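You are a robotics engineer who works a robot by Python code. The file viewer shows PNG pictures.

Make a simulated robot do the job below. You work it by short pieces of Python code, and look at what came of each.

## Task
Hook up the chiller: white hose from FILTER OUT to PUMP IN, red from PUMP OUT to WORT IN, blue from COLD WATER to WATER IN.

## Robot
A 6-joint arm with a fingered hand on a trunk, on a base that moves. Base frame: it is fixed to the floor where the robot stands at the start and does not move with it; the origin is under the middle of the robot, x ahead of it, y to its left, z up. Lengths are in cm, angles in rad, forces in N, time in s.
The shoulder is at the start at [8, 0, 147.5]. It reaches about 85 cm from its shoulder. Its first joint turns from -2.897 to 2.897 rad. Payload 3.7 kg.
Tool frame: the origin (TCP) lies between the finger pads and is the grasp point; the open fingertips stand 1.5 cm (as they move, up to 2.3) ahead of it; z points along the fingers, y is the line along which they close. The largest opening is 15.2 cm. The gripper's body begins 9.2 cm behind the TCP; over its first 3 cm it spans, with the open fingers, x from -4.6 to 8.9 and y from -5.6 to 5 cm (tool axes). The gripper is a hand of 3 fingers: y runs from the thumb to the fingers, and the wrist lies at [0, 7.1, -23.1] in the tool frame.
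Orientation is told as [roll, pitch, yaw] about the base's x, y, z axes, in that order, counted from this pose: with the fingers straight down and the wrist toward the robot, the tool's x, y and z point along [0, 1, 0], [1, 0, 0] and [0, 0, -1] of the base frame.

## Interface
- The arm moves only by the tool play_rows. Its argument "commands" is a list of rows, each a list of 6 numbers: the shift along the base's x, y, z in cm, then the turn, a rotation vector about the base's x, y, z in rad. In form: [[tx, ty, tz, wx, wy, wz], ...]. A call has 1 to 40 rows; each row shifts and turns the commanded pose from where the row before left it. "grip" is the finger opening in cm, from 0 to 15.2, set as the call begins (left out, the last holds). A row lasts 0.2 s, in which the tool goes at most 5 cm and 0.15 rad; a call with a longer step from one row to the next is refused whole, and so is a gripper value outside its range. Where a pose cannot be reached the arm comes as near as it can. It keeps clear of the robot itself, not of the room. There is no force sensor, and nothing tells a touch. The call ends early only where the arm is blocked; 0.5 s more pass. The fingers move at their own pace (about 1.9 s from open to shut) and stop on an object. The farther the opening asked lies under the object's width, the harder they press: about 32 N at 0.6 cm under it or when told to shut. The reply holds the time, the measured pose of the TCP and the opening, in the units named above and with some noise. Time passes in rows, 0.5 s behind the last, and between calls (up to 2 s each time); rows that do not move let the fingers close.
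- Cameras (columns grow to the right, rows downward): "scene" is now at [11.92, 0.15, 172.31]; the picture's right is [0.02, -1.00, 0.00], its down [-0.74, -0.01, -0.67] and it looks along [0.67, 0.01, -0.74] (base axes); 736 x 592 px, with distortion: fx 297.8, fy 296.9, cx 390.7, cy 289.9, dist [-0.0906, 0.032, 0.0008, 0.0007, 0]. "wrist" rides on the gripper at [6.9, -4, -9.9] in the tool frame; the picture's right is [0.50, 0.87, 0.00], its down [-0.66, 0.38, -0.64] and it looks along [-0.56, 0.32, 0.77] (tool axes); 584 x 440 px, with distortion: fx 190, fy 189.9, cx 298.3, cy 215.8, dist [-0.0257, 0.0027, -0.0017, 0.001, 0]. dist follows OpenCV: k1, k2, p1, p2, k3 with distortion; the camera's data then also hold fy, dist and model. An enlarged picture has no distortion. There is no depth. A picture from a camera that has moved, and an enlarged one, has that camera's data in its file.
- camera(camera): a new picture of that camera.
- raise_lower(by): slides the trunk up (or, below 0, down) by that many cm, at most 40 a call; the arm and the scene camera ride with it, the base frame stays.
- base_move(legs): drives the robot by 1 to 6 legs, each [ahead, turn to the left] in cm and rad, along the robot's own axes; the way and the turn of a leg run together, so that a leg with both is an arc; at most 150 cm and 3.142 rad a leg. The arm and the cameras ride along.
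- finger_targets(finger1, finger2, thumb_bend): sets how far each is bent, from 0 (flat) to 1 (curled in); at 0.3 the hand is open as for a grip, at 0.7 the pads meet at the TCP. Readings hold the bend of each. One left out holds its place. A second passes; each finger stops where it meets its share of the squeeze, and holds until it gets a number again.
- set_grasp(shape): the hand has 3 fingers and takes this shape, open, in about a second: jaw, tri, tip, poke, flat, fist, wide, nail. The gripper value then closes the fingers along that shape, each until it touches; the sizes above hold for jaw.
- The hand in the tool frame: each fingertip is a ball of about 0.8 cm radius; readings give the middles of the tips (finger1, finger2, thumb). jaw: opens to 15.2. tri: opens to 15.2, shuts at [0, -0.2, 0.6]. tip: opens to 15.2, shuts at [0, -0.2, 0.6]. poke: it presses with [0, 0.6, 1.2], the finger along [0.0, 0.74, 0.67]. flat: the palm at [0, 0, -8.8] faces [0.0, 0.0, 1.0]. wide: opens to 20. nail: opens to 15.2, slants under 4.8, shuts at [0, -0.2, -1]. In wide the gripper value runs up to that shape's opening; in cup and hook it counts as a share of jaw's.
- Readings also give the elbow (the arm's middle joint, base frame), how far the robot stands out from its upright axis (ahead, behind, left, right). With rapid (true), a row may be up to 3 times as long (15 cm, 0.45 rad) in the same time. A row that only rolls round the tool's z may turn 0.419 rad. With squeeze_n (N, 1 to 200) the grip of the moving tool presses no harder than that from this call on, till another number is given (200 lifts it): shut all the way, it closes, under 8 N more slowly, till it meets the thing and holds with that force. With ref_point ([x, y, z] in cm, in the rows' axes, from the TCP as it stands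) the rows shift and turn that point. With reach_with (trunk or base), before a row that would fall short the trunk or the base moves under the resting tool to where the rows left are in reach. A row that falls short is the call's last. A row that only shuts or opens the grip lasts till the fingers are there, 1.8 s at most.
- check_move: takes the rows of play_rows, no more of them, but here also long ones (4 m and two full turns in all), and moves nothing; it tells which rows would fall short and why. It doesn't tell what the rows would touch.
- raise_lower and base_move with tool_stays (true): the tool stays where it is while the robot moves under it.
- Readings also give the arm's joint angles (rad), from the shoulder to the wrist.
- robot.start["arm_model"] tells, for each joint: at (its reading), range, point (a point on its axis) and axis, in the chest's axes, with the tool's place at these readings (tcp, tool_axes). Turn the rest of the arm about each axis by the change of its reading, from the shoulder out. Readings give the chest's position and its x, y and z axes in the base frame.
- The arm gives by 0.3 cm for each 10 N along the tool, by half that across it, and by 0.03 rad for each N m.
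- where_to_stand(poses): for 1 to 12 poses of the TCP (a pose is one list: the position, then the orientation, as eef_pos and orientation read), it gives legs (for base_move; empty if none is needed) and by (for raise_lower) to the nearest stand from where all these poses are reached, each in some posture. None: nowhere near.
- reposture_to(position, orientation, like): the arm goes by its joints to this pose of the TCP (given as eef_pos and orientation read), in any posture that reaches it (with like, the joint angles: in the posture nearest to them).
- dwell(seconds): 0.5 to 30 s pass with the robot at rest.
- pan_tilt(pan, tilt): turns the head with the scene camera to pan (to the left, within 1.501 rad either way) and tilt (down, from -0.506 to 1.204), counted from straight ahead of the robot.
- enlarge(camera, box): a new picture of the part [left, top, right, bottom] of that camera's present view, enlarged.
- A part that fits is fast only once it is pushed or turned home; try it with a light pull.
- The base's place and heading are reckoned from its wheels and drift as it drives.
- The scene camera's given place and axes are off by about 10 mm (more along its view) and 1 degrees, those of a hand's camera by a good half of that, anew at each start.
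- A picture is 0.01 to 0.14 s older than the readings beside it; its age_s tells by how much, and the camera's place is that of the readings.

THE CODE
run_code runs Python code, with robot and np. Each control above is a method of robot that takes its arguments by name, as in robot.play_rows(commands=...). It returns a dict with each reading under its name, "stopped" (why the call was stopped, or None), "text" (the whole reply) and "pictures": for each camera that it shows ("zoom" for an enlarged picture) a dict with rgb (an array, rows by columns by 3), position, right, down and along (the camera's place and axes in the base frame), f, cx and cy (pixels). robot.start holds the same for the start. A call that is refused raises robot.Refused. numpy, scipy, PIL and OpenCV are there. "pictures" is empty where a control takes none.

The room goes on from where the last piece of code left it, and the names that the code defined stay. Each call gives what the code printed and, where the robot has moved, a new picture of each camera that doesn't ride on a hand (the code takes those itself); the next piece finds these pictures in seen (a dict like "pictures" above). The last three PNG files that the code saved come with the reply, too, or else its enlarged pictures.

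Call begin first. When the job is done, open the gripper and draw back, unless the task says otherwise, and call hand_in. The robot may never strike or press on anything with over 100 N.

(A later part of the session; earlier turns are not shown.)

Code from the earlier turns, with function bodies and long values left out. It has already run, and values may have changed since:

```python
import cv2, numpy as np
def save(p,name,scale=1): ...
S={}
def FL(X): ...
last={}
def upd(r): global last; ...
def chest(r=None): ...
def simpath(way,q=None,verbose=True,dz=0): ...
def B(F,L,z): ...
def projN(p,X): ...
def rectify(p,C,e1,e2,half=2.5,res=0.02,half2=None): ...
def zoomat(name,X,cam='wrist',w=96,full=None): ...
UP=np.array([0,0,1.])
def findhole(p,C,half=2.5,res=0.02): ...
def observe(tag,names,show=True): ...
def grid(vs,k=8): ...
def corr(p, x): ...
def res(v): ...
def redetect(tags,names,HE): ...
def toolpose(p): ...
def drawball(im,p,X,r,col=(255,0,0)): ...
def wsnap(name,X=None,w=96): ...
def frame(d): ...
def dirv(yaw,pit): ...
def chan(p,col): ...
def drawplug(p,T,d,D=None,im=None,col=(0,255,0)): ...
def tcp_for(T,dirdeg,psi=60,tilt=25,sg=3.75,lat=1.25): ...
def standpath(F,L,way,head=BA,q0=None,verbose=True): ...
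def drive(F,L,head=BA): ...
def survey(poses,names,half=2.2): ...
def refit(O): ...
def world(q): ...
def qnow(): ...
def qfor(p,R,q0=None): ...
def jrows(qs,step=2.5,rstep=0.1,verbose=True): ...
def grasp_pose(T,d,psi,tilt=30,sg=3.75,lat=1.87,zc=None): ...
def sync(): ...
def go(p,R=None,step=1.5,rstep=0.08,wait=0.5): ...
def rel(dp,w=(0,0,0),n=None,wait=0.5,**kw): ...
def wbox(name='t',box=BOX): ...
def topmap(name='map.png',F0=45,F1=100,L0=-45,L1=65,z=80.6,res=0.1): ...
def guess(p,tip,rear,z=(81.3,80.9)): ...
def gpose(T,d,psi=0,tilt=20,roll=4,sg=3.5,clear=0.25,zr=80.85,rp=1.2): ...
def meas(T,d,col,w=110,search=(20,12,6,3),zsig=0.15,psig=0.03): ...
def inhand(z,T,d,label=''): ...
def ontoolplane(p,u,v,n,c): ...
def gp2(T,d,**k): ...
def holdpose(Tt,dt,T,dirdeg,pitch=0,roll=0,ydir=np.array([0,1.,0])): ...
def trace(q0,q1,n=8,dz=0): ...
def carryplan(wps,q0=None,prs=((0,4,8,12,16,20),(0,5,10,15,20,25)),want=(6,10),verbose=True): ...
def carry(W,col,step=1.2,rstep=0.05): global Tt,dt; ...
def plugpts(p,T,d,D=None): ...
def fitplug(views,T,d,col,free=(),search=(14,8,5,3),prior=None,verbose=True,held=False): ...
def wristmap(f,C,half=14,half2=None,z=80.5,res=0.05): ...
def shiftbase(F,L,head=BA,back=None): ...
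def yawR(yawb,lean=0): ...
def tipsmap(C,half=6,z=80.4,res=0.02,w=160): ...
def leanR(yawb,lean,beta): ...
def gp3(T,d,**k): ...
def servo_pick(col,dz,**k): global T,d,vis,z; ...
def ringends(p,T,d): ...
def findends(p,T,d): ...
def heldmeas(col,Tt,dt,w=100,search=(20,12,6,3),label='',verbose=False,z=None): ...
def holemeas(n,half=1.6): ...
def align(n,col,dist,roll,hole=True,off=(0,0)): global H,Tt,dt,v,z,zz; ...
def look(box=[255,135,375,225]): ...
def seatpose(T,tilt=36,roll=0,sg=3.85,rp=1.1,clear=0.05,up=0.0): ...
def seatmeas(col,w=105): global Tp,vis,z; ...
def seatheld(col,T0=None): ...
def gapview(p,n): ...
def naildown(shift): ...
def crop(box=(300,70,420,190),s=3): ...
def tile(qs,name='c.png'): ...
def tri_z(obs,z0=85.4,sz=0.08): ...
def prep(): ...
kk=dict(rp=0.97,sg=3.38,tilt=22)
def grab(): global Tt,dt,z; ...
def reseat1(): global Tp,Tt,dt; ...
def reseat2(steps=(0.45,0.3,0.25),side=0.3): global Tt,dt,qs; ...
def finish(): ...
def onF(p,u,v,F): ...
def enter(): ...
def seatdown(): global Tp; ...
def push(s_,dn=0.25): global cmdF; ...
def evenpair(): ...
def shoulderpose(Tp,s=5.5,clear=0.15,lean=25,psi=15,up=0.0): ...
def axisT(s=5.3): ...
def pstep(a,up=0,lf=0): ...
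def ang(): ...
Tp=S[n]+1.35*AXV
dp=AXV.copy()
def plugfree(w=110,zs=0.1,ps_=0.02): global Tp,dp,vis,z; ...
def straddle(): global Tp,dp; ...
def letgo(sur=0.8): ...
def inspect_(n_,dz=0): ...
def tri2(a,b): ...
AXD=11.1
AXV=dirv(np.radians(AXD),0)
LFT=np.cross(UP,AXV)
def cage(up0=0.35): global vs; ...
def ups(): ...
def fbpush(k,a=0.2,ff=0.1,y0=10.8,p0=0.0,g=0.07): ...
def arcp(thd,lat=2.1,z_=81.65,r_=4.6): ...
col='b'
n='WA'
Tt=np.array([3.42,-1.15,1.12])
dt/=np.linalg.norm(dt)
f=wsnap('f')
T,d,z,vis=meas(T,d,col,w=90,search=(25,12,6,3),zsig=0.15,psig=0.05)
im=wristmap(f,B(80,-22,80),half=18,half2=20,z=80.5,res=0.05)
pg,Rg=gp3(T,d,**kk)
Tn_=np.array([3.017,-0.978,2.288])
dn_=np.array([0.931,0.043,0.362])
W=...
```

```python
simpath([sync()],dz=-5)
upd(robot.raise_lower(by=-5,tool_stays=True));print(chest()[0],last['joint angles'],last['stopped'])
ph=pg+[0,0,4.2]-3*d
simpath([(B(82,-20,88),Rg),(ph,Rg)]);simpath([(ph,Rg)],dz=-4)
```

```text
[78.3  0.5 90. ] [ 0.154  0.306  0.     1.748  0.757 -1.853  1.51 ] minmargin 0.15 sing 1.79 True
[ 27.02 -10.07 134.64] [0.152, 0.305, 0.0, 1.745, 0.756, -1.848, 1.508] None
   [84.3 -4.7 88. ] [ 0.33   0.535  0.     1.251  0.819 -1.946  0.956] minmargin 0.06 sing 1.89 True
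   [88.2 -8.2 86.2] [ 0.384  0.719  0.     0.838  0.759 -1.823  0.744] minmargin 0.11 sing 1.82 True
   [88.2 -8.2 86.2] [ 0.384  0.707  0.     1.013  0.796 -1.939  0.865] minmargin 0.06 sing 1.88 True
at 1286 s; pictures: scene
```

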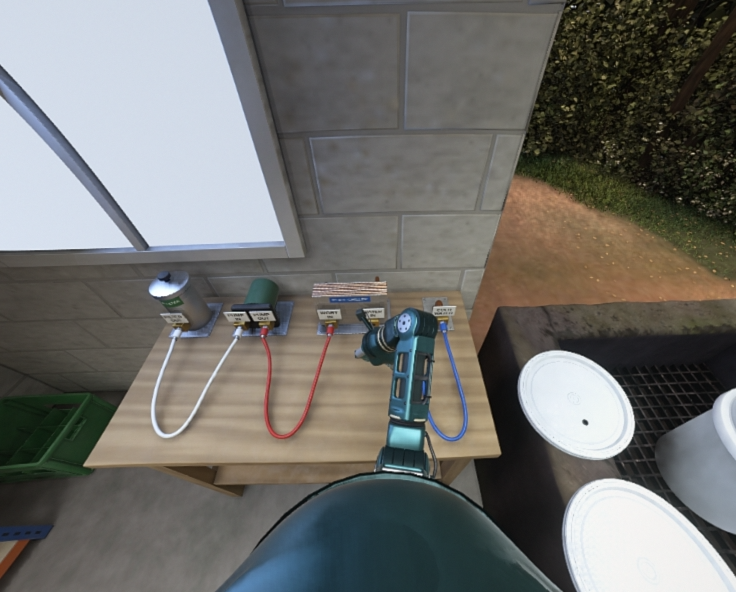

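```python
go(B(82,-20,87.3),Rg,step=1.5);go(pg+[0,0,3.6]-1.5*d,Rg,step=1.2)
upd(robot.raise_lower(by=-4,tool_stays=True));print(chest()[0],last['joint angles'],last['stopped'])
upd(robot.finger_targets(finger1=0.705,finger2=0.705,thumb_bend=0.54));print(last['fingertips'])
T,d,z,vis=meas(T,d,col,w=130,search=(25,12,6,3),zsig=0.3,psig=0.05)
tile([vis,robot.camera(camera='wrist')['pictures']['wrist']['rgb']])
```

```text
at [ 82.106 -19.864  87.018] err [ 0.106  0.136 -0.282] [ 0.148 -0.044 -0.074] None
at [ 86.541 -23.659  85.717] err [-0.109 -0.145  0.168] [ 0.029 -0.067 -0.033] None
[ 27.13 -10.1  130.67] [0.367, 0.752, 0.0, 0.906, 0.784, -1.881, 0.831] None
[[0.8, 0.37, 0.76], [-0.7, 0.45, 0.6], [-0.02, -3.89, 0.67]]
tip [ 90.87  -20.183  81.01 ] yaw 33.09 pitch -0.38 res 0.24 n 77 sd [0.011 0.017 0.038 0.005 0.009] {}
at 1292 s; pictures: scene, c.png
```

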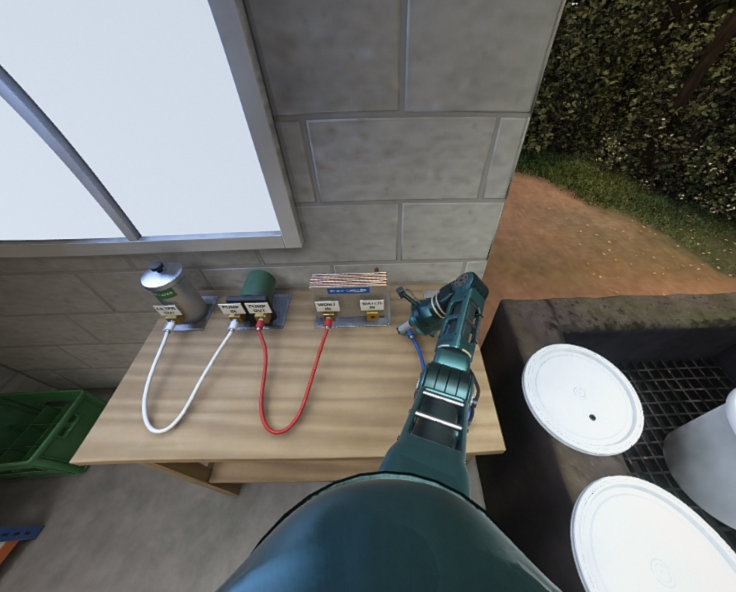

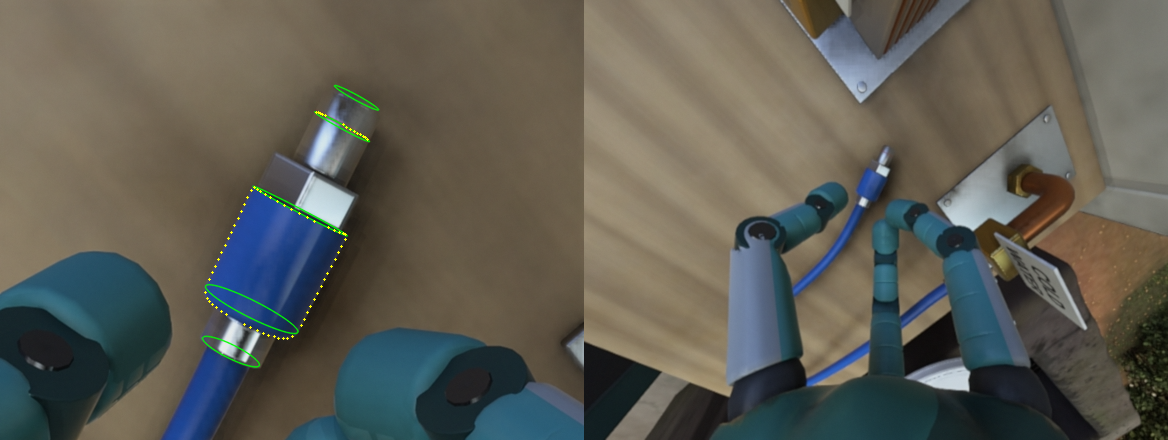

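```python
go(gp3(T,d,**kk)[0]+[0,0,3.0],Rg);T,d,z,vis=meas(T,d,col);v0=vis
servo_pick(col,1.6,**kk);v1=vis
servo_pick(col,0.5,**kk);v2=vis
print(last['joint angles'],chest()[0])
tile([v2,robot.camera(camera='wrist')['pictures']['wrist']['rgb']])
```

```text
at [ 88.065 -22.791  84.784] err [-0.045  0.16  -0.101] [-0.051 -0.016 -0.06 ] None
tip [ 90.84  -20.002  80.869] yaw 32.88 pitch -0.83 res 0.21 n 74 sd [0.009 0.017 0.045 0.005 0.009] {}
tip [ 90.917 -20.074  80.889] yaw 33.12 pitch -1.17 res 0.33 n 72 sd [0.011 0.018 0.049 0.005 0.01 ] {}
 tip in tool [ 2.402 -1.402  3.708] dir [0.92  0.    0.392]  f1 s=2.63 lat=-1.81 up=2.06 | f2 s=4.07 lat=-1.88 up=1.61 | th s=3.42 lat=2.46 up=1.89 |
tip [ 90.927 -20.116  80.881] yaw 33.17 pitch -0.6 res 0.2 n 69 sd [0.008 0.014 0.043 0.004 0.009] {}
 tip in tool [ 2.841 -1.545  2.706] dir [ 0.923 -0.001  0.385]  f1 s=2.63 lat=-1.93 up=0.98 | f2 s=4.08 lat=-2.00 up=0.54 | th s=3.42 lat=2.33 up=0.82 |
[0.346, 0.859, 0.0, 0.559, 0.75, -1.693, 0.675] [ 27.13 -10.1  130.68]
at 1296 s; pictures: scene, c.png
```

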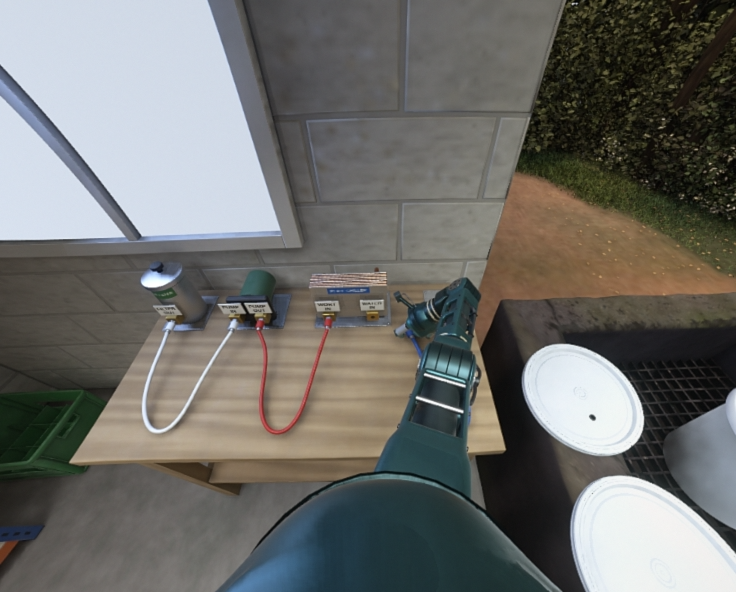

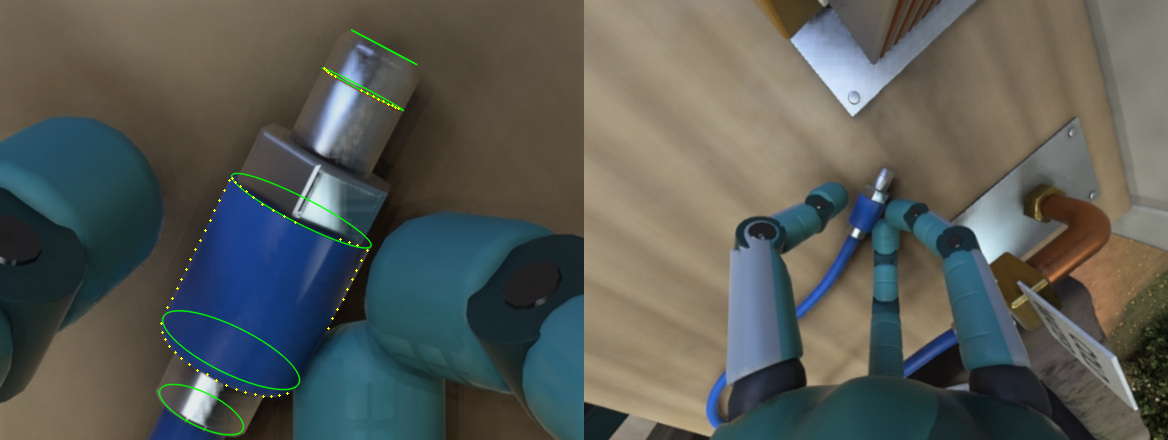

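```python
servo_pick(col,-0.05,**kk)
if abs(d[2])<0.08: grab()
else: save(vis,'c.png')
```

```text
tip [ 90.822 -20.118  80.99 ] yaw 32.75 pitch -0.15 res 0.04 n 61 sd [0.007 0.012 0.036 0.003 0.007] {}
 tip in tool [ 3.024 -1.533  2.171] dir [0.926 0.006 0.378]  f1 s=2.58 lat=-1.93 up=0.43 | f2 s=4.03 lat=-2.01 up=0.01 | th s=3.40 lat=2.33 up=0.28 |
 tip in tool [ 3.024 -1.533  2.171] dir [0.926 0.006 0.378]  f1 s=2.58 lat=-1.93 up=0.43 | f2 s=4.03 lat=-2.01 up=0.01 | th s=3.40 lat=2.33 up=0.28 |
[[0.85, 0.47, 0.61], [-0.84, 0.53, 0.56], [-0.02, -2.49, 0.99]]
 tip in tool [ 3.037 -0.953  2.245] dir [0.926 0.061 0.372]  f1 s=2.55 lat=-1.60 up=0.67 | f2 s=4.13 lat=-1.74 up=0.08 | th s=3.39 lat=1.33 up=0.05 |
 tip in tool [ 3.032 -0.962  2.254] dir [0.93  0.055 0.364]  f1 s=2.48 lat=-1.53 up=0.66 | f2 s=4.16 lat=-1.65 up=-0.07 | th s=3.38 lat=1.34 up=0.09 |
at 1300 s; pictures: scene, c.png
```

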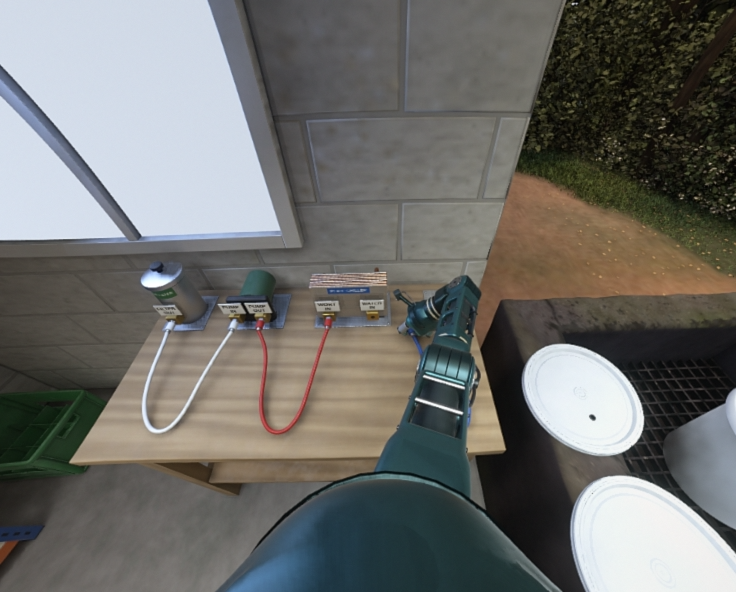

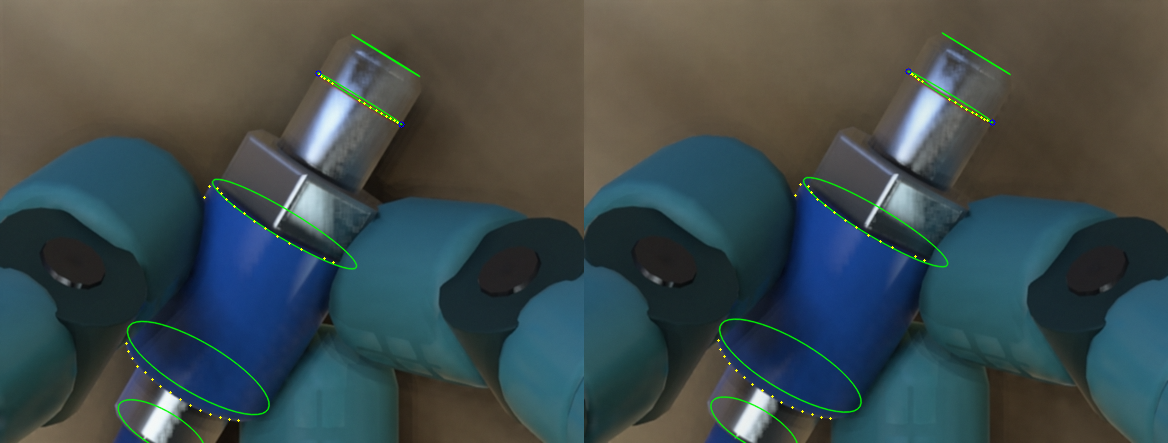

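```python
W=[holdpose(Tt,dt,B(86.5,-20.5,82.5),AXD+14,0,0),holdpose(Tt,dt,B(85,-16,83.5),AXD+5,0,2),holdpose(Tt,dt,B(85.3,-10.5,84),AXD,0,4)]
simpath(W)
carry(W[:1],col)
upd(robot.raise_lower(by=3,tool_stays=True));print(chest()[0],last['joint angles'],last['stopped'])
carry(W[1:],col)
upd(robot.raise_lower(by=3,tool_stays=True));print(chest()[0],last['joint angles'],last['stopped'])
save(robot.camera(camera='wrist')['pictures']['wrist']['rgb'],'c.png')
```

```text
[86.  -7.  83.5] [ 0.358  0.57   0.     1.177  0.79  -1.879  0.961] minmargin 0.13 sing 1.83 True
   [83.4 -2.3 84.5] [ 0.234  0.409  0.     1.504  0.768 -1.8    1.264] minmargin 0.16 sing 1.8 True
   [82.5  3.5 85.1] [ 0.064  0.368  0.     1.6    0.678 -1.685  1.469] minmargin 0.26 sing 1.68 True
 tip in tool [ 3.041 -0.956  2.252] dir [0.931 0.054 0.361]  f1 s=2.49 lat=-1.51 up=0.69 | f2 s=4.17 lat=-1.64 up=-0.02 | th s=3.39 lat=1.35 up=0.07 |
[ 27.09 -10.21 133.4 ] [0.36, 0.581, 0.0, 1.059, 0.77, -1.805, 0.885] None
 tip in tool [ 3.055 -0.965  2.218] dir [0.935 0.05  0.351]  f1 s=2.49 lat=-1.49 up=0.73 | f2 s=4.17 lat=-1.64 up=0.04 | th s=3.38 lat=1.36 up=0.02 |
 tip in tool [ 3.06  -0.967  2.205] dir [0.936 0.048 0.348]  f1 s=2.49 lat=-1.46 up=0.78 | f2 s=4.18 lat=-1.63 up=0.10 | th s=3.38 lat=1.36 up=-0.03 |
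[ 27.02 -10.05 136.33] [0.065, 0.344, 0.0, 1.422, 0.677, -1.531, 1.34] None
at 1306 s; pictures: scene, v.png, c.png
```

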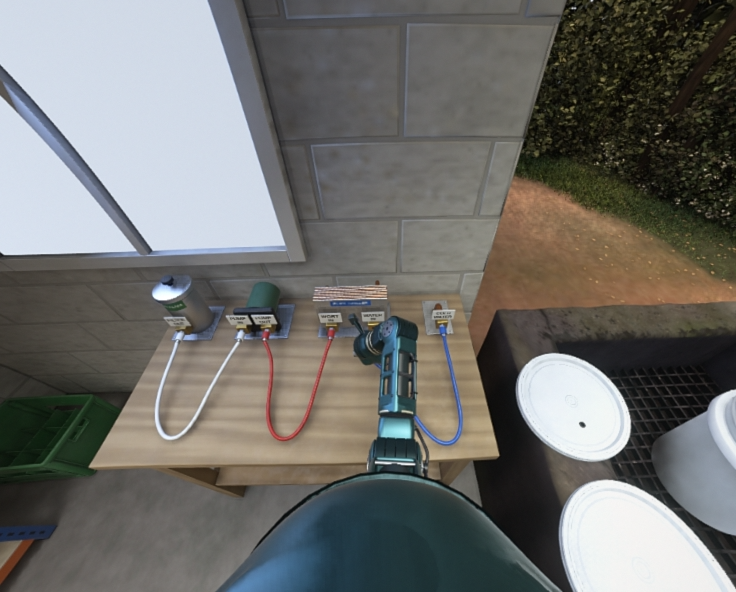

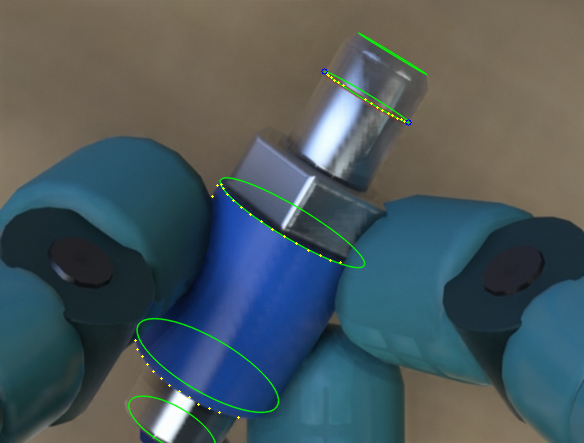

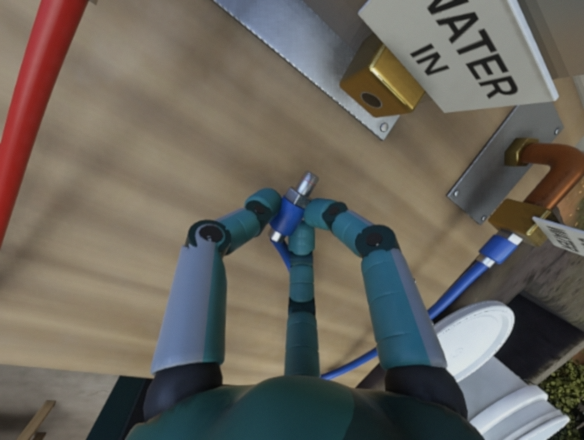

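```python
carry([holdpose(Tt,dt,S[n]-5.2*AXV,AXD,0,8)],col)
h1=align(n,col,4.0,8);print(FL(H))
h2=align(n,col,3.0,8);print(FL(H))
tile([h1,h2])
```

```text
 tip in tool [ 3.063 -0.965  2.198] dir [0.937 0.048 0.345]  f1 s=2.49 lat=-1.39 up=0.88 | f2 s=4.18 lat=-1.61 up=0.22 | th s=3.38 lat=1.36 up=-0.13 |
tip [ 85.367 -10.624  85.513] yaw 10.99 pitch 0.08 res 0.19 n 60 sd [0.005 0.016 0.03  0.004 0.007] {}
 tip in tool [ 3.063 -0.965  2.198] dir [0.937 0.048 0.345]  f1 s=2.49 lat=-1.39 up=0.88 | f2 s=4.18 lat=-1.61 up=0.22 | th s=3.38 lat=1.36 up=-0.13 |
hole R 0.686 e 0.006 plane [ 90.429 -10.337  85.879] size [ 90.665 -10.607  85.288] z [ 90.598 -10.53   85.457]
hole - tip: along 5.26 left 0.00 up -0.14
[ 90.631 -10.568  85.373]
tip [ 86.583 -10.6    85.334] yaw 10.99 pitch 0.07 res 0.16 n 61 sd [0.005 0.016 0.03  0.004 0.006] {}
 tip in tool [ 3.063 -0.965  2.195] dir [0.937 0.047 0.345]  f1 s=2.49 lat=-1.39 up=0.88 | f2 s=4.18 lat=-1.61 up=0.21 | th s=3.38 lat=1.36 up=-0.13 |
hole R 0.694 e 0.007 plane [ 90.429 -10.27   85.728] size [ 90.566 -10.477  85.268] z [ 90.51  -10.392  85.457]
hole - tip: along 3.96 left 0.12 up 0.03
[ 90.538 -10.435  85.363]
at 1310 s; pictures: scene, v.png, c.png
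```

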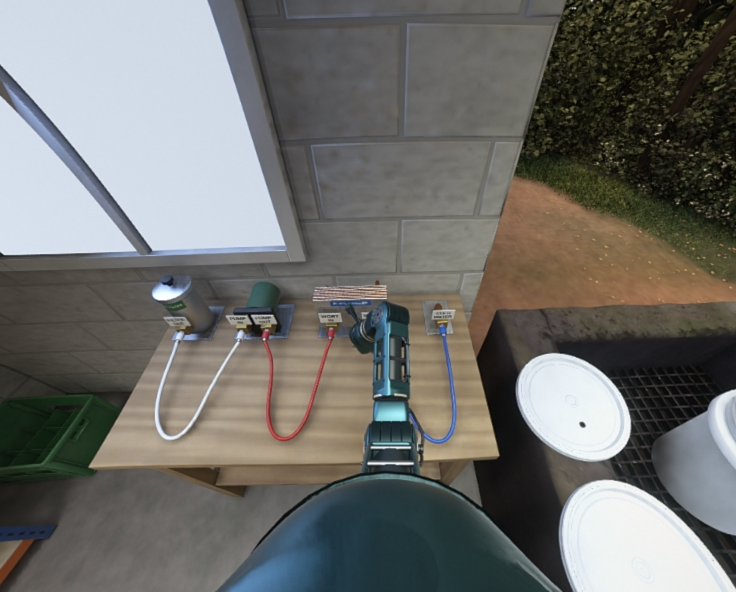

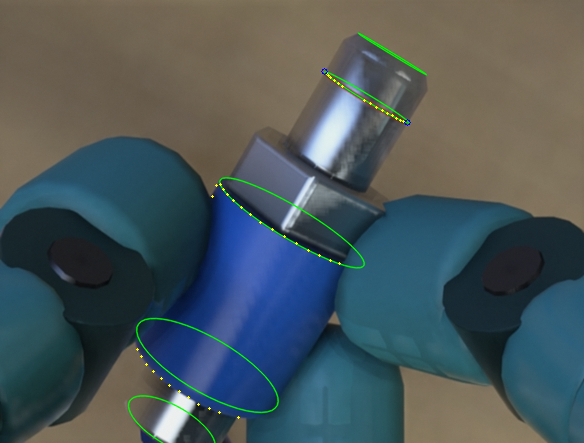

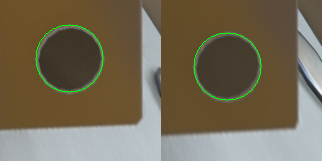

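```python
h3=align(n,col,2.7,8);print(FL(H))
S[n]=H.copy()
enter()
```

```text
tip [ 87.569 -10.454  85.461] yaw 10.94 pitch 0.21 res 0.19 n 61 sd [0.005 0.016 0.03  0.004 0.006] {}
 tip in tool [ 3.061 -0.964  2.199] dir [0.938 0.048 0.345]  f1 s=2.48 lat=-1.39 up=0.88 | f2 s=4.18 lat=-1.61 up=0.22 | th s=3.38 lat=1.36 up=-0.12 |
hole R 0.675 e 0.01 plane [ 90.429 -10.14   86.172] size [ 90.604 -10.503  85.391] z [ 90.589 -10.473  85.457]
hole - tip: along 3.03 left -0.07 up -0.04
[ 90.597 -10.488  85.424]
tip [ 90.231 -10.327  85.513] eef [ 86.783 -11.416  86.63 ] [[0.9, 0.42, 0.68], [-0.93, 0.46, 0.74], [-0.02, -2.49, 0.99]] None
tip [ 90.607 -10.441  85.418] eef [ 87.235 -11.337  86.53 ] [[0.9, 0.42, 0.68], [-0.93, 0.46, 0.74], [-0.02, -2.49, 0.99]] None
tip [ 90.924 -10.624  85.347] eef [ 87.409 -11.603  86.62 ] [[0.9, 0.42, 0.68], [-0.93, 0.46, 0.74], [-0.02, -2.49, 0.99]] None
at 1315 s; pictures: scene, c.png
```

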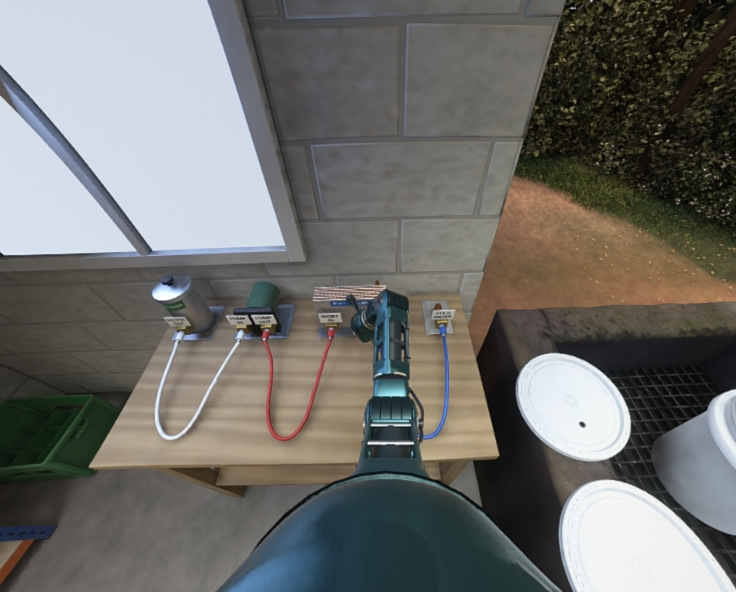

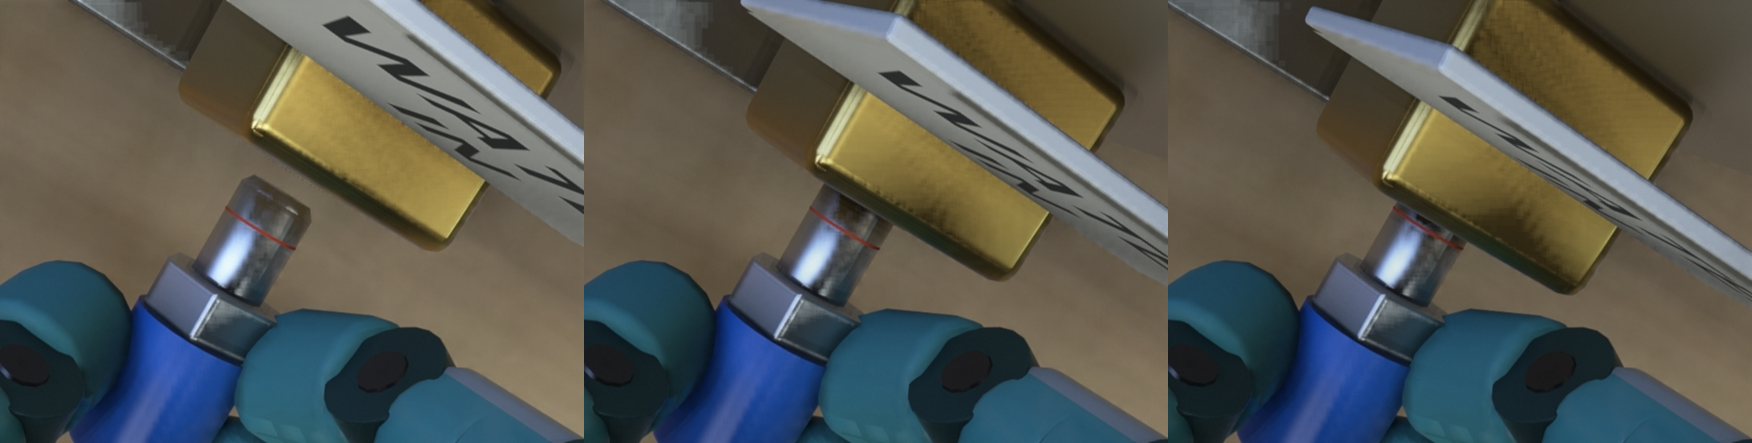

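```python
qs=[]
for a_ in (0.4,0.35,0.3):
    rel(a_*AXV);qs.append(look())
tile(qs)
```

```text
tip [ 91.329 -10.464  85.411] eef [ 87.882 -11.63   86.45 ] [[0.9, 0.42, 0.68], [-0.93, 0.46, 0.74], [-0.02, -2.49, 0.99]] None
tip [ 91.444 -10.548  85.432] eef [ 88.134 -11.422  86.47 ] [[0.9, 0.42, 0.68], [-0.93, 0.46, 0.74], [-0.02, -2.49, 0.99]] None
tip [ 91.619 -10.488  85.31 ] eef [ 88.174 -11.593  86.45 ] [[0.9, 0.42, 0.68], [-0.93, 0.46, 0.74], [-0.02, -2.49, 0.99]] None
at 1318 s; pictures: scene, c.png
```

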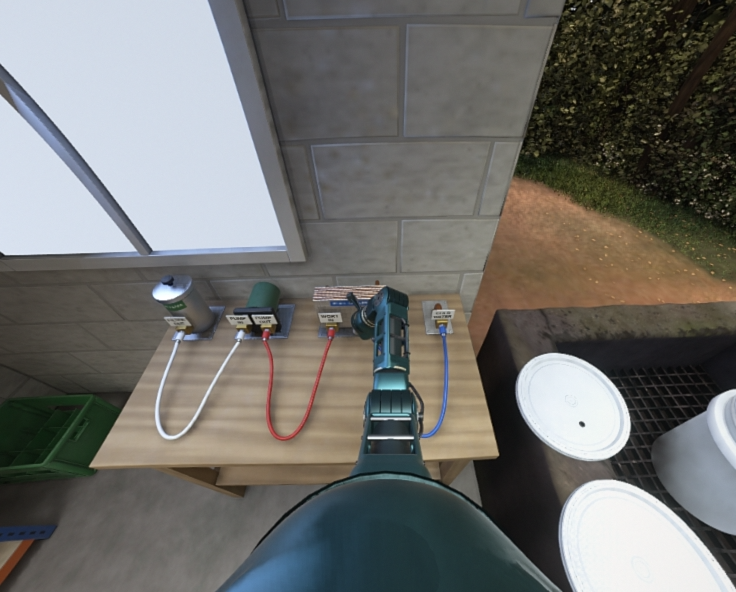

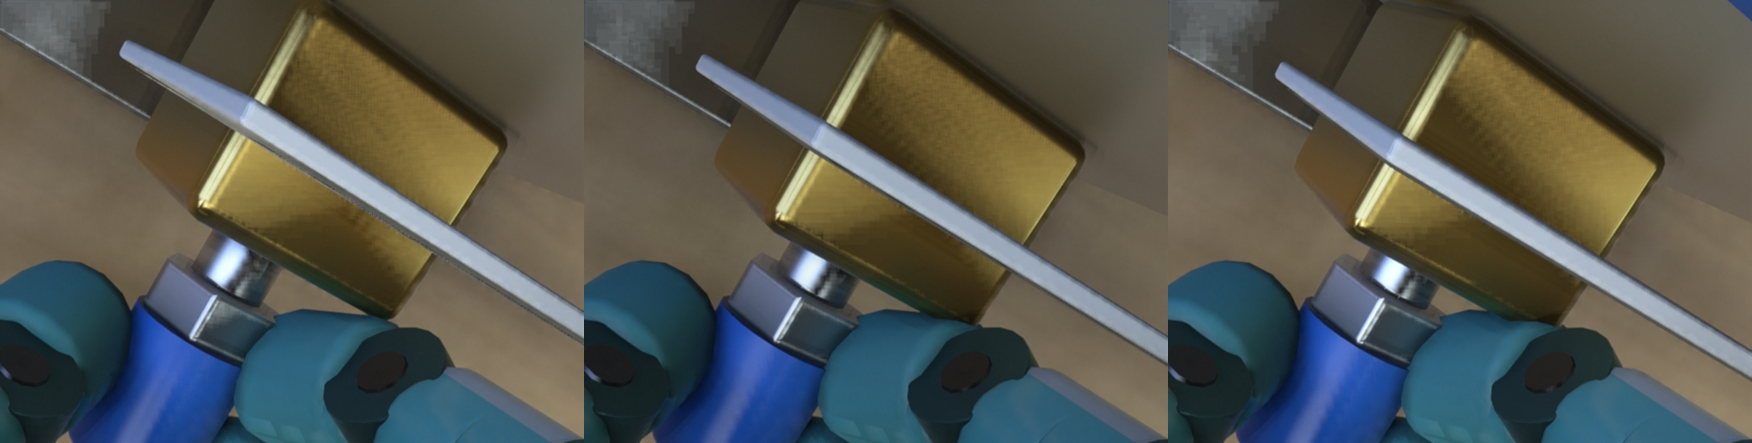

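```python
rel(-0.45*AXV);q0=look()
upd(robot.finger_targets(thumb_bend=0.52));q1=look()
rel(-0.45*LFT-0.3*AXV);rel([0,0,3.5]-1.5*AXV)
q2=wsnap('m',S[n]-1.5*AXV,110)
tile([q0,q1,q2])
```

```text
tip [ 91.587 -10.536  85.312] eef [ 88.144 -11.587  86.47 ] [[0.9, 0.42, 0.68], [-0.93, 0.46, 0.74], [-0.02, -2.49, 0.99]] None
tip [ 91.778 -10.536  85.591] eef [ 88.173 -11.653  86.71 ] [[0.82, 0.47, 0.66], [-0.81, 0.31, 0.72], [0.01, -4.37, 0.62]] None
at 1323 s; pictures: scene, c.png
```

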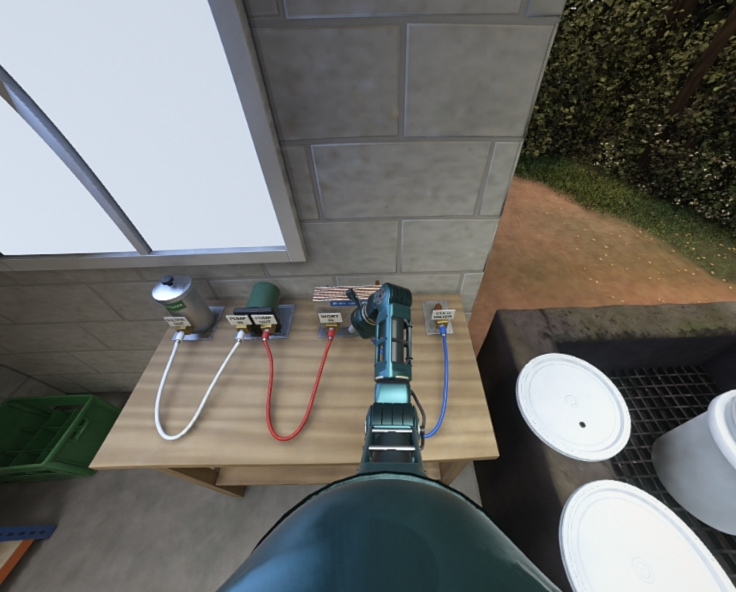

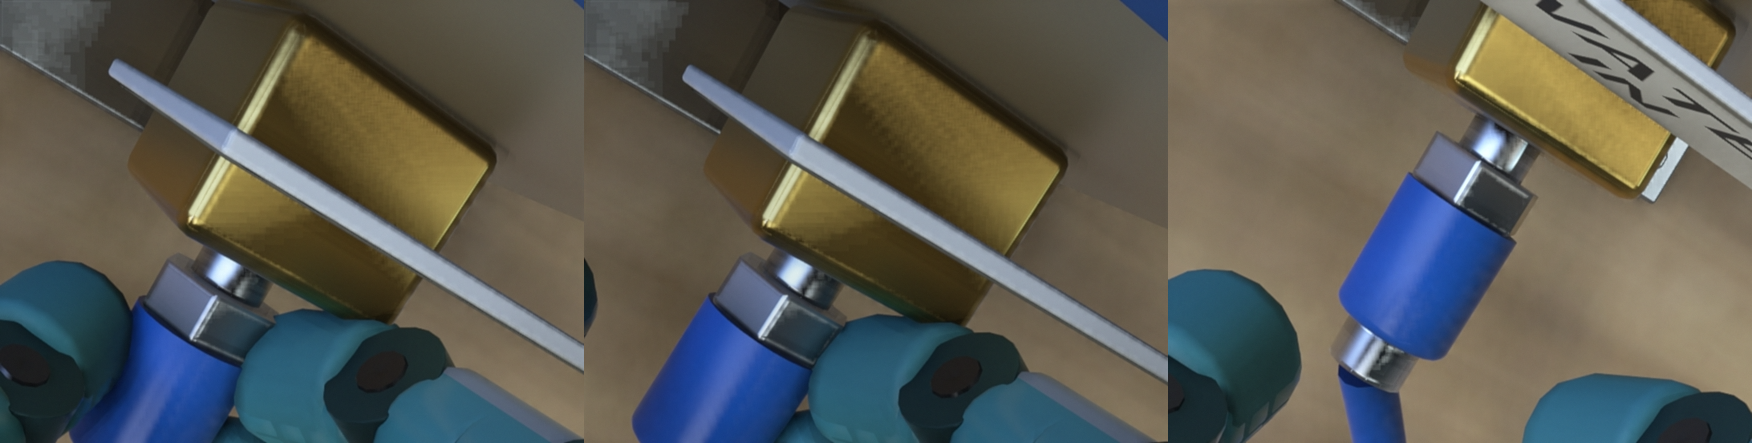

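```python
straddle()
save(robot.camera(camera='wrist')['pictures']['wrist']['rgb'],'v.png')
```

```text
[83.9  3.5 91.9] [ 0.093  0.309  0.     1.671  0.734 -1.447  1.679] minmargin 0.43 sing 1.45 True
   [85.8  3.9 85.9] [ 0.088  0.341  0.     1.391  0.77  -1.262  1.51 ] minmargin 0.62 sing 1.26 True
   [87.8  4.3 85.9] [ 0.083  0.406  0.     1.287  0.777 -1.231  1.485] minmargin 0.78 sing 1.23 True
at [ 83.125 -11.705  91.84 ] err [ 0.015  0.137 -0.047] [ 0.424  0.015 -0.056] None
at [ 85.106 -11.894  87.981] err [-0.005 -0.073 -0.107] [-0.178 -0.025 -0.06 ] None
n 59 depth 1.16 yaw 9.5 pitch 0.9 tip in tool [ 4.376 -2.619  5.251] dir [ 0.888 -0.211  0.408]  f1 s=5.77 lat=-2.12 up=2.49 | f2 s=10.34 lat=-2.82 up=0.44 | th s=5.59 lat=2.25 up=2.61 |
n 54 depth 1.14 yaw 11.0 pitch 2.7 tip in tool [ 5.119 -2.536  3.222] dir [ 0.894 -0.239  0.379]  f1 s=5.62 lat=-1.71 up=0.53 | f2 s=10.29 lat=-2.30 up=-1.34 | th s=5.32 lat=2.66 up=0.64 |
at 1331 s; pictures: scene, c.png, v.png
```

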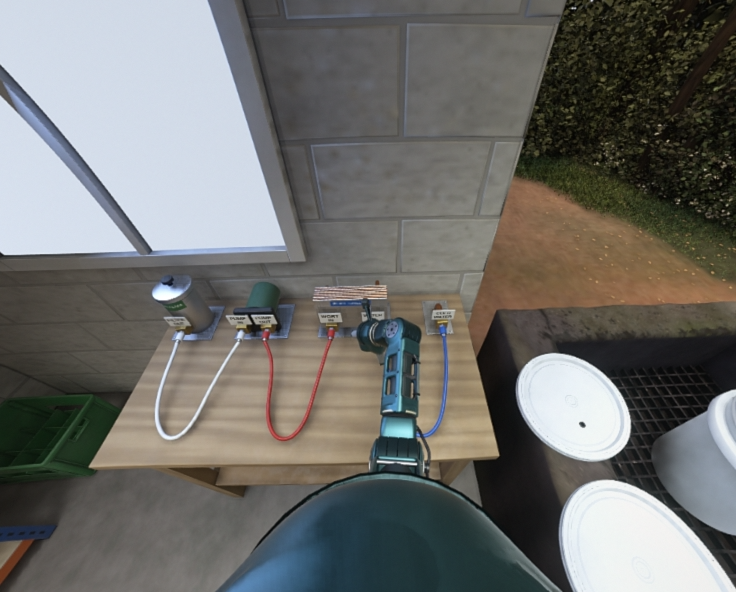

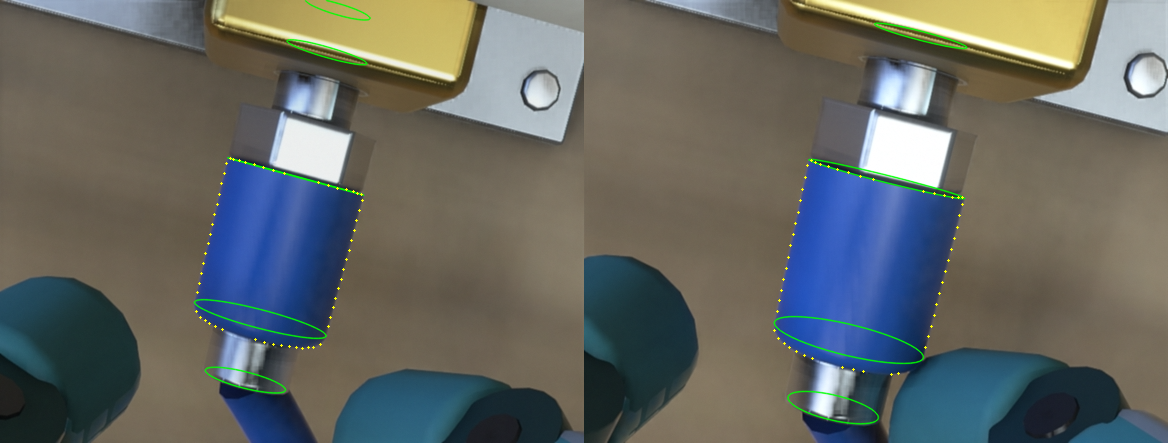

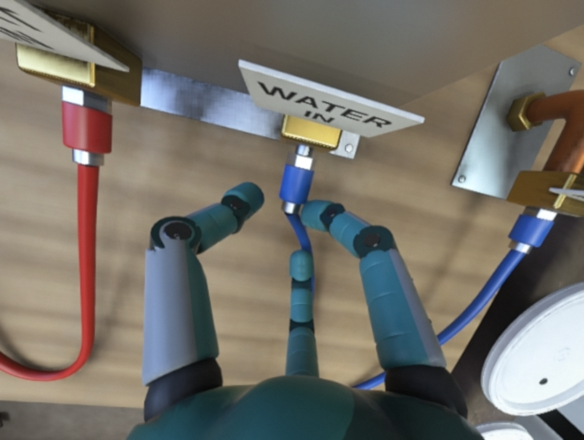

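```python
cage(0.2);print('ups',ups())
```

```text
n 50 depth 0.98 yaw 10.4 pitch 3.1 tip in tool [ 5.315 -2.264  2.946] dir [ 0.899 -0.232  0.372]  f1 s=5.63 lat=-1.48 up=0.18 | f2 s=10.29 lat=-2.07 up=-1.56 | th s=5.66 lat=1.33 up=0.16 |
[0.69, 0.46, 0.69] [0.06, -2.17, 0.6] [ 85.41  -11.304  85.64 ]
n 49 depth 0.95 yaw 10.2 pitch 3.5 tip in tool [ 5.263 -2.255  2.882] dir [ 0.904 -0.228  0.362]  f1 s=5.55 lat=-1.51 up=0.20 | f2 s=10.22 lat=-2.12 up=-1.49 | th s=5.55 lat=1.19 up=0.29 |
[[0.85, 0.5, 0.57], [-3.95, 2.18, 0.67], [0.09, -1.61, 0.98]] [ 85.159 -11.176  85.61 ]
n 47 depth 1.05 yaw 12.7 pitch 4.8 tip in tool [ 5.29  -2.103  2.94 ] dir [ 0.899 -0.274  0.341]  f1 s=5.51 lat=-1.19 up=0.54 | f2 s=10.26 lat=-1.43 up=-1.28 | th s=5.48 lat=1.04 up=0.08 |
ups 0.3102634688636775
at 1335 s; pictures: scene, c.png
```

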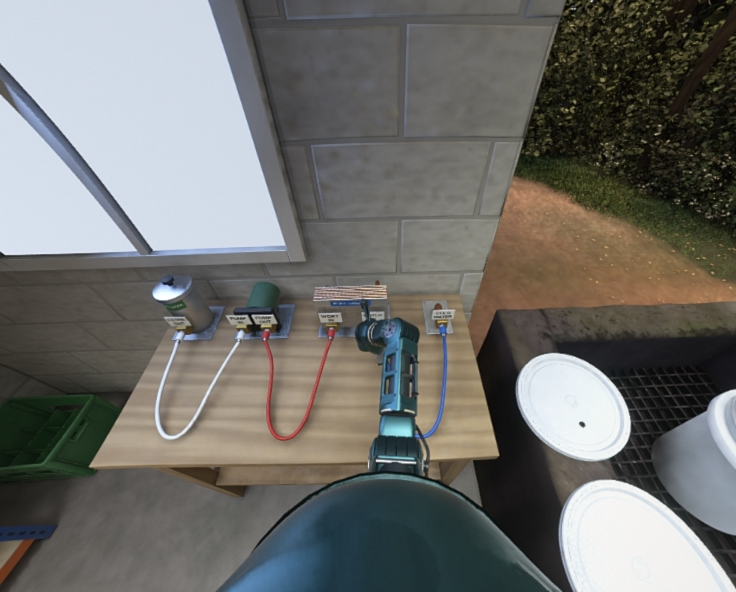

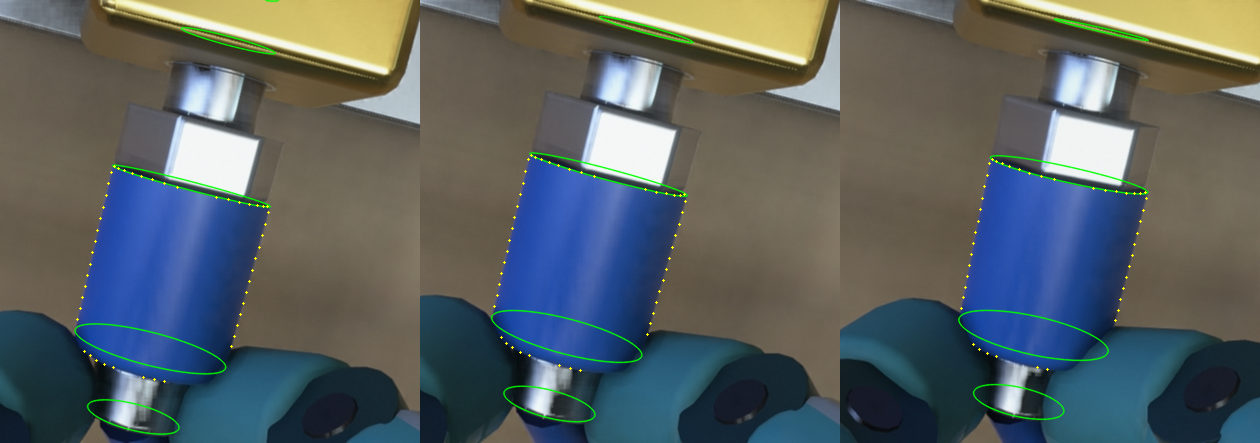

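```python
vs=[];fbpush(2,a=0.1,ff=0.0,y0=11.1,p0=0.3);fbpush(2,a=0.22,ff=0.0,y0=11.1,p0=0.3)
tile([v[:,100:520] for v in vs[-4:]])
```

```text
[0.55, 0.25, 0.41] [0.0, -1.99, 0.46] [ 85.585 -11.347  85.78 ]
n 42 depth 0.94 yaw 9.8 pitch 4.4 tip in tool [ 4.94  -2.149  2.882] dir [ 0.909 -0.226  0.351]  f1 s=5.40 lat=-1.27 up=0.62 | f2 s=9.83 lat=-2.05 up=-1.32 | th s=5.37 lat=1.04 up=0.57 |
   depth 0.94 tips up 0.6
tips off the middle 0.6
tips off the middle 0.6
at 1336 s; pictures: scene, c.png
```

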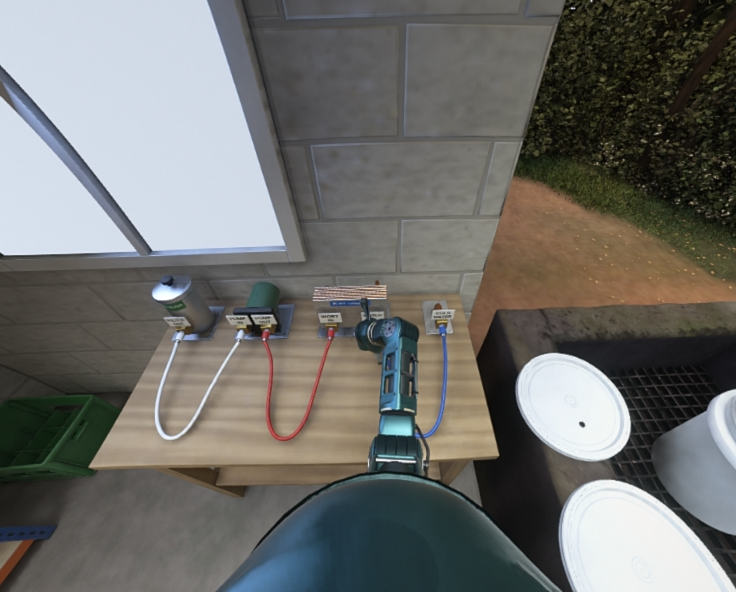

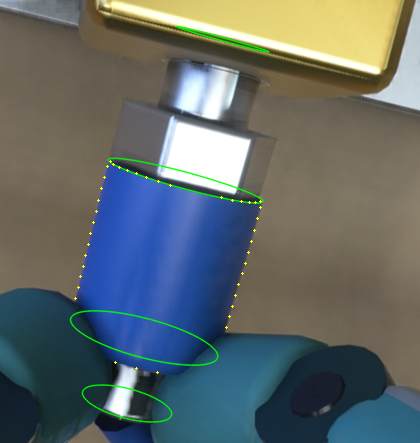

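```python
upd(robot.finger_targets(finger1=0.665,thumb_bend=0.54))
rel(-0.3*AXV-0.3*LFT+[0,0,0.3]);rel([0,0,2.5]-0.3*AXV)
upd(robot.finger_targets(finger1=0.70,finger2=0.05));upd(robot.dwell(seconds=0.5));print(last['fingertips'],last['bend'])
plugfree()
tile([vis,robot.camera(camera='wrist')['pictures']['wrist']['rgb']])
```

```text
[[0.8, 0.47, 0.62], [-9.62, 5.57, -1.11], [-0.01, -3.88, 0.6]] [0.7, 0.06, 0.54]
n 60 depth 1.02 yaw 10.5 pitch 2.6 tip in tool [ 4.205 -2.048  5.643] dir [ 0.896 -0.229  0.381]  f1 s=5.54 lat=-1.58 up=3.15 | f2 s=16.70 lat=-3.95 up=0.43 | th s=5.28 lat=2.83 up=3.27 |
at 1342 s; pictures: scene, c.png
```

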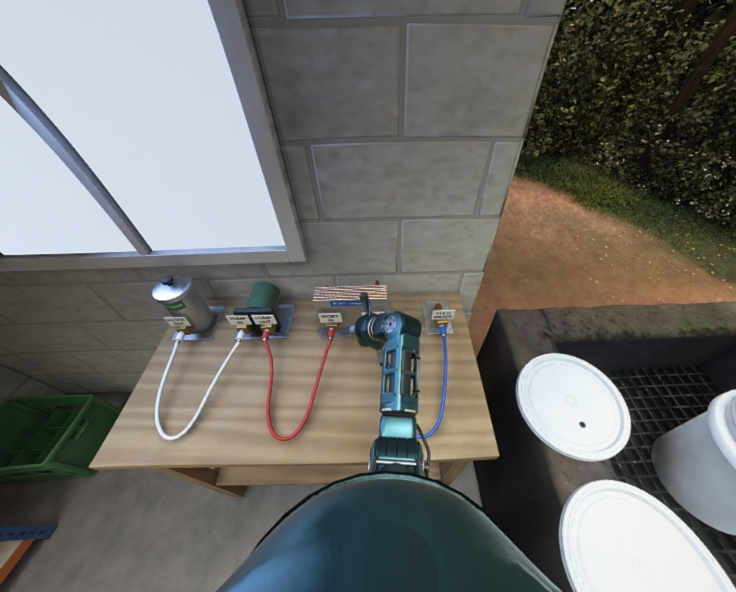

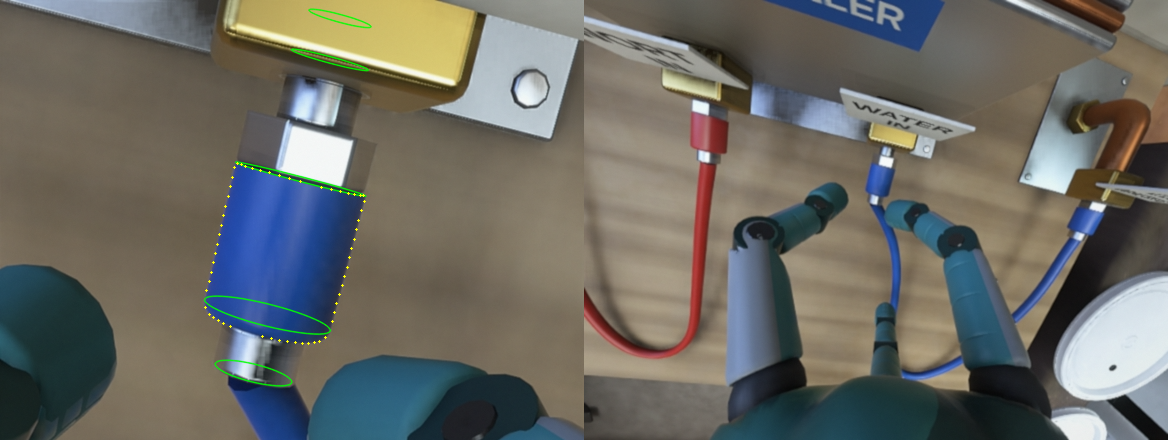

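```python
tp,R=z['tool'];w=tp+R@np.array(last['fingertips'][0])-Tp;lf=np.cross(UP,dp);lf/=np.linalg.norm(lf);up=np.cross(dp,lf)
rel((-w@dp-5.72)*AXV+(-1.8-w@lf)*LFT+(0.45-w@up)*UP)
plugfree()
tile([vis,robot.camera(camera='wrist')['pictures']['wrist']['rgb']],'v.png')
cage(0.1);print('ups',ups())
```

```text
n 53 depth 0.92 yaw 10.4 pitch 2.7 tip in tool [ 5.336 -2.588  3.229] dir [ 0.896 -0.23   0.38 ]  f1 s=5.84 lat=-1.72 up=0.45 | f2 s=16.93 lat=-4.18 up=-2.25 | th s=5.49 lat=2.58 up=0.58 |
n 52 depth 0.89 yaw 11.7 pitch 2.8 tip in tool [ 5.456 -2.284  2.886] dir [ 0.892 -0.251  0.377]  f1 s=5.56 lat=-1.61 up=0.31 | f2 s=16.92 lat=-3.51 up=-2.52 | th s=5.82 lat=1.20 up=0.11 |
[0.94, 0.5, 0.51] [0.03, -1.97, 0.43] [ 85.261 -11.175  85.49 ]
n 51 depth 0.95 yaw 11.9 pitch 3.0 tip in tool [ 5.389 -2.264  2.791] dir [ 0.893 -0.256  0.37 ]  f1 s=5.52 lat=-1.43 up=0.28 | f2 s=16.85 lat=-3.44 up=-2.46 | th s=5.74 lat=1.19 up=0.24 |
[[0.86, 0.39, 0.57], [-9.62, 5.57, -1.11], [-0.04, -1.93, 0.8]] [ 85.295 -11.323  85.61 ]
n 45 depth 0.93 yaw 11.8 pitch 4.1 tip in tool [ 5.3   -2.244  2.868] dir [ 0.899 -0.255  0.356]  f1 s=5.48 lat=-1.32 up=0.39 | f2 s=16.82 lat=-3.47 up=-2.10 | th s=5.62 lat=1.16 up=0.06 |
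ups 0.22571383763128566
at 1349 s; pictures: scene, v.png, c.png
```

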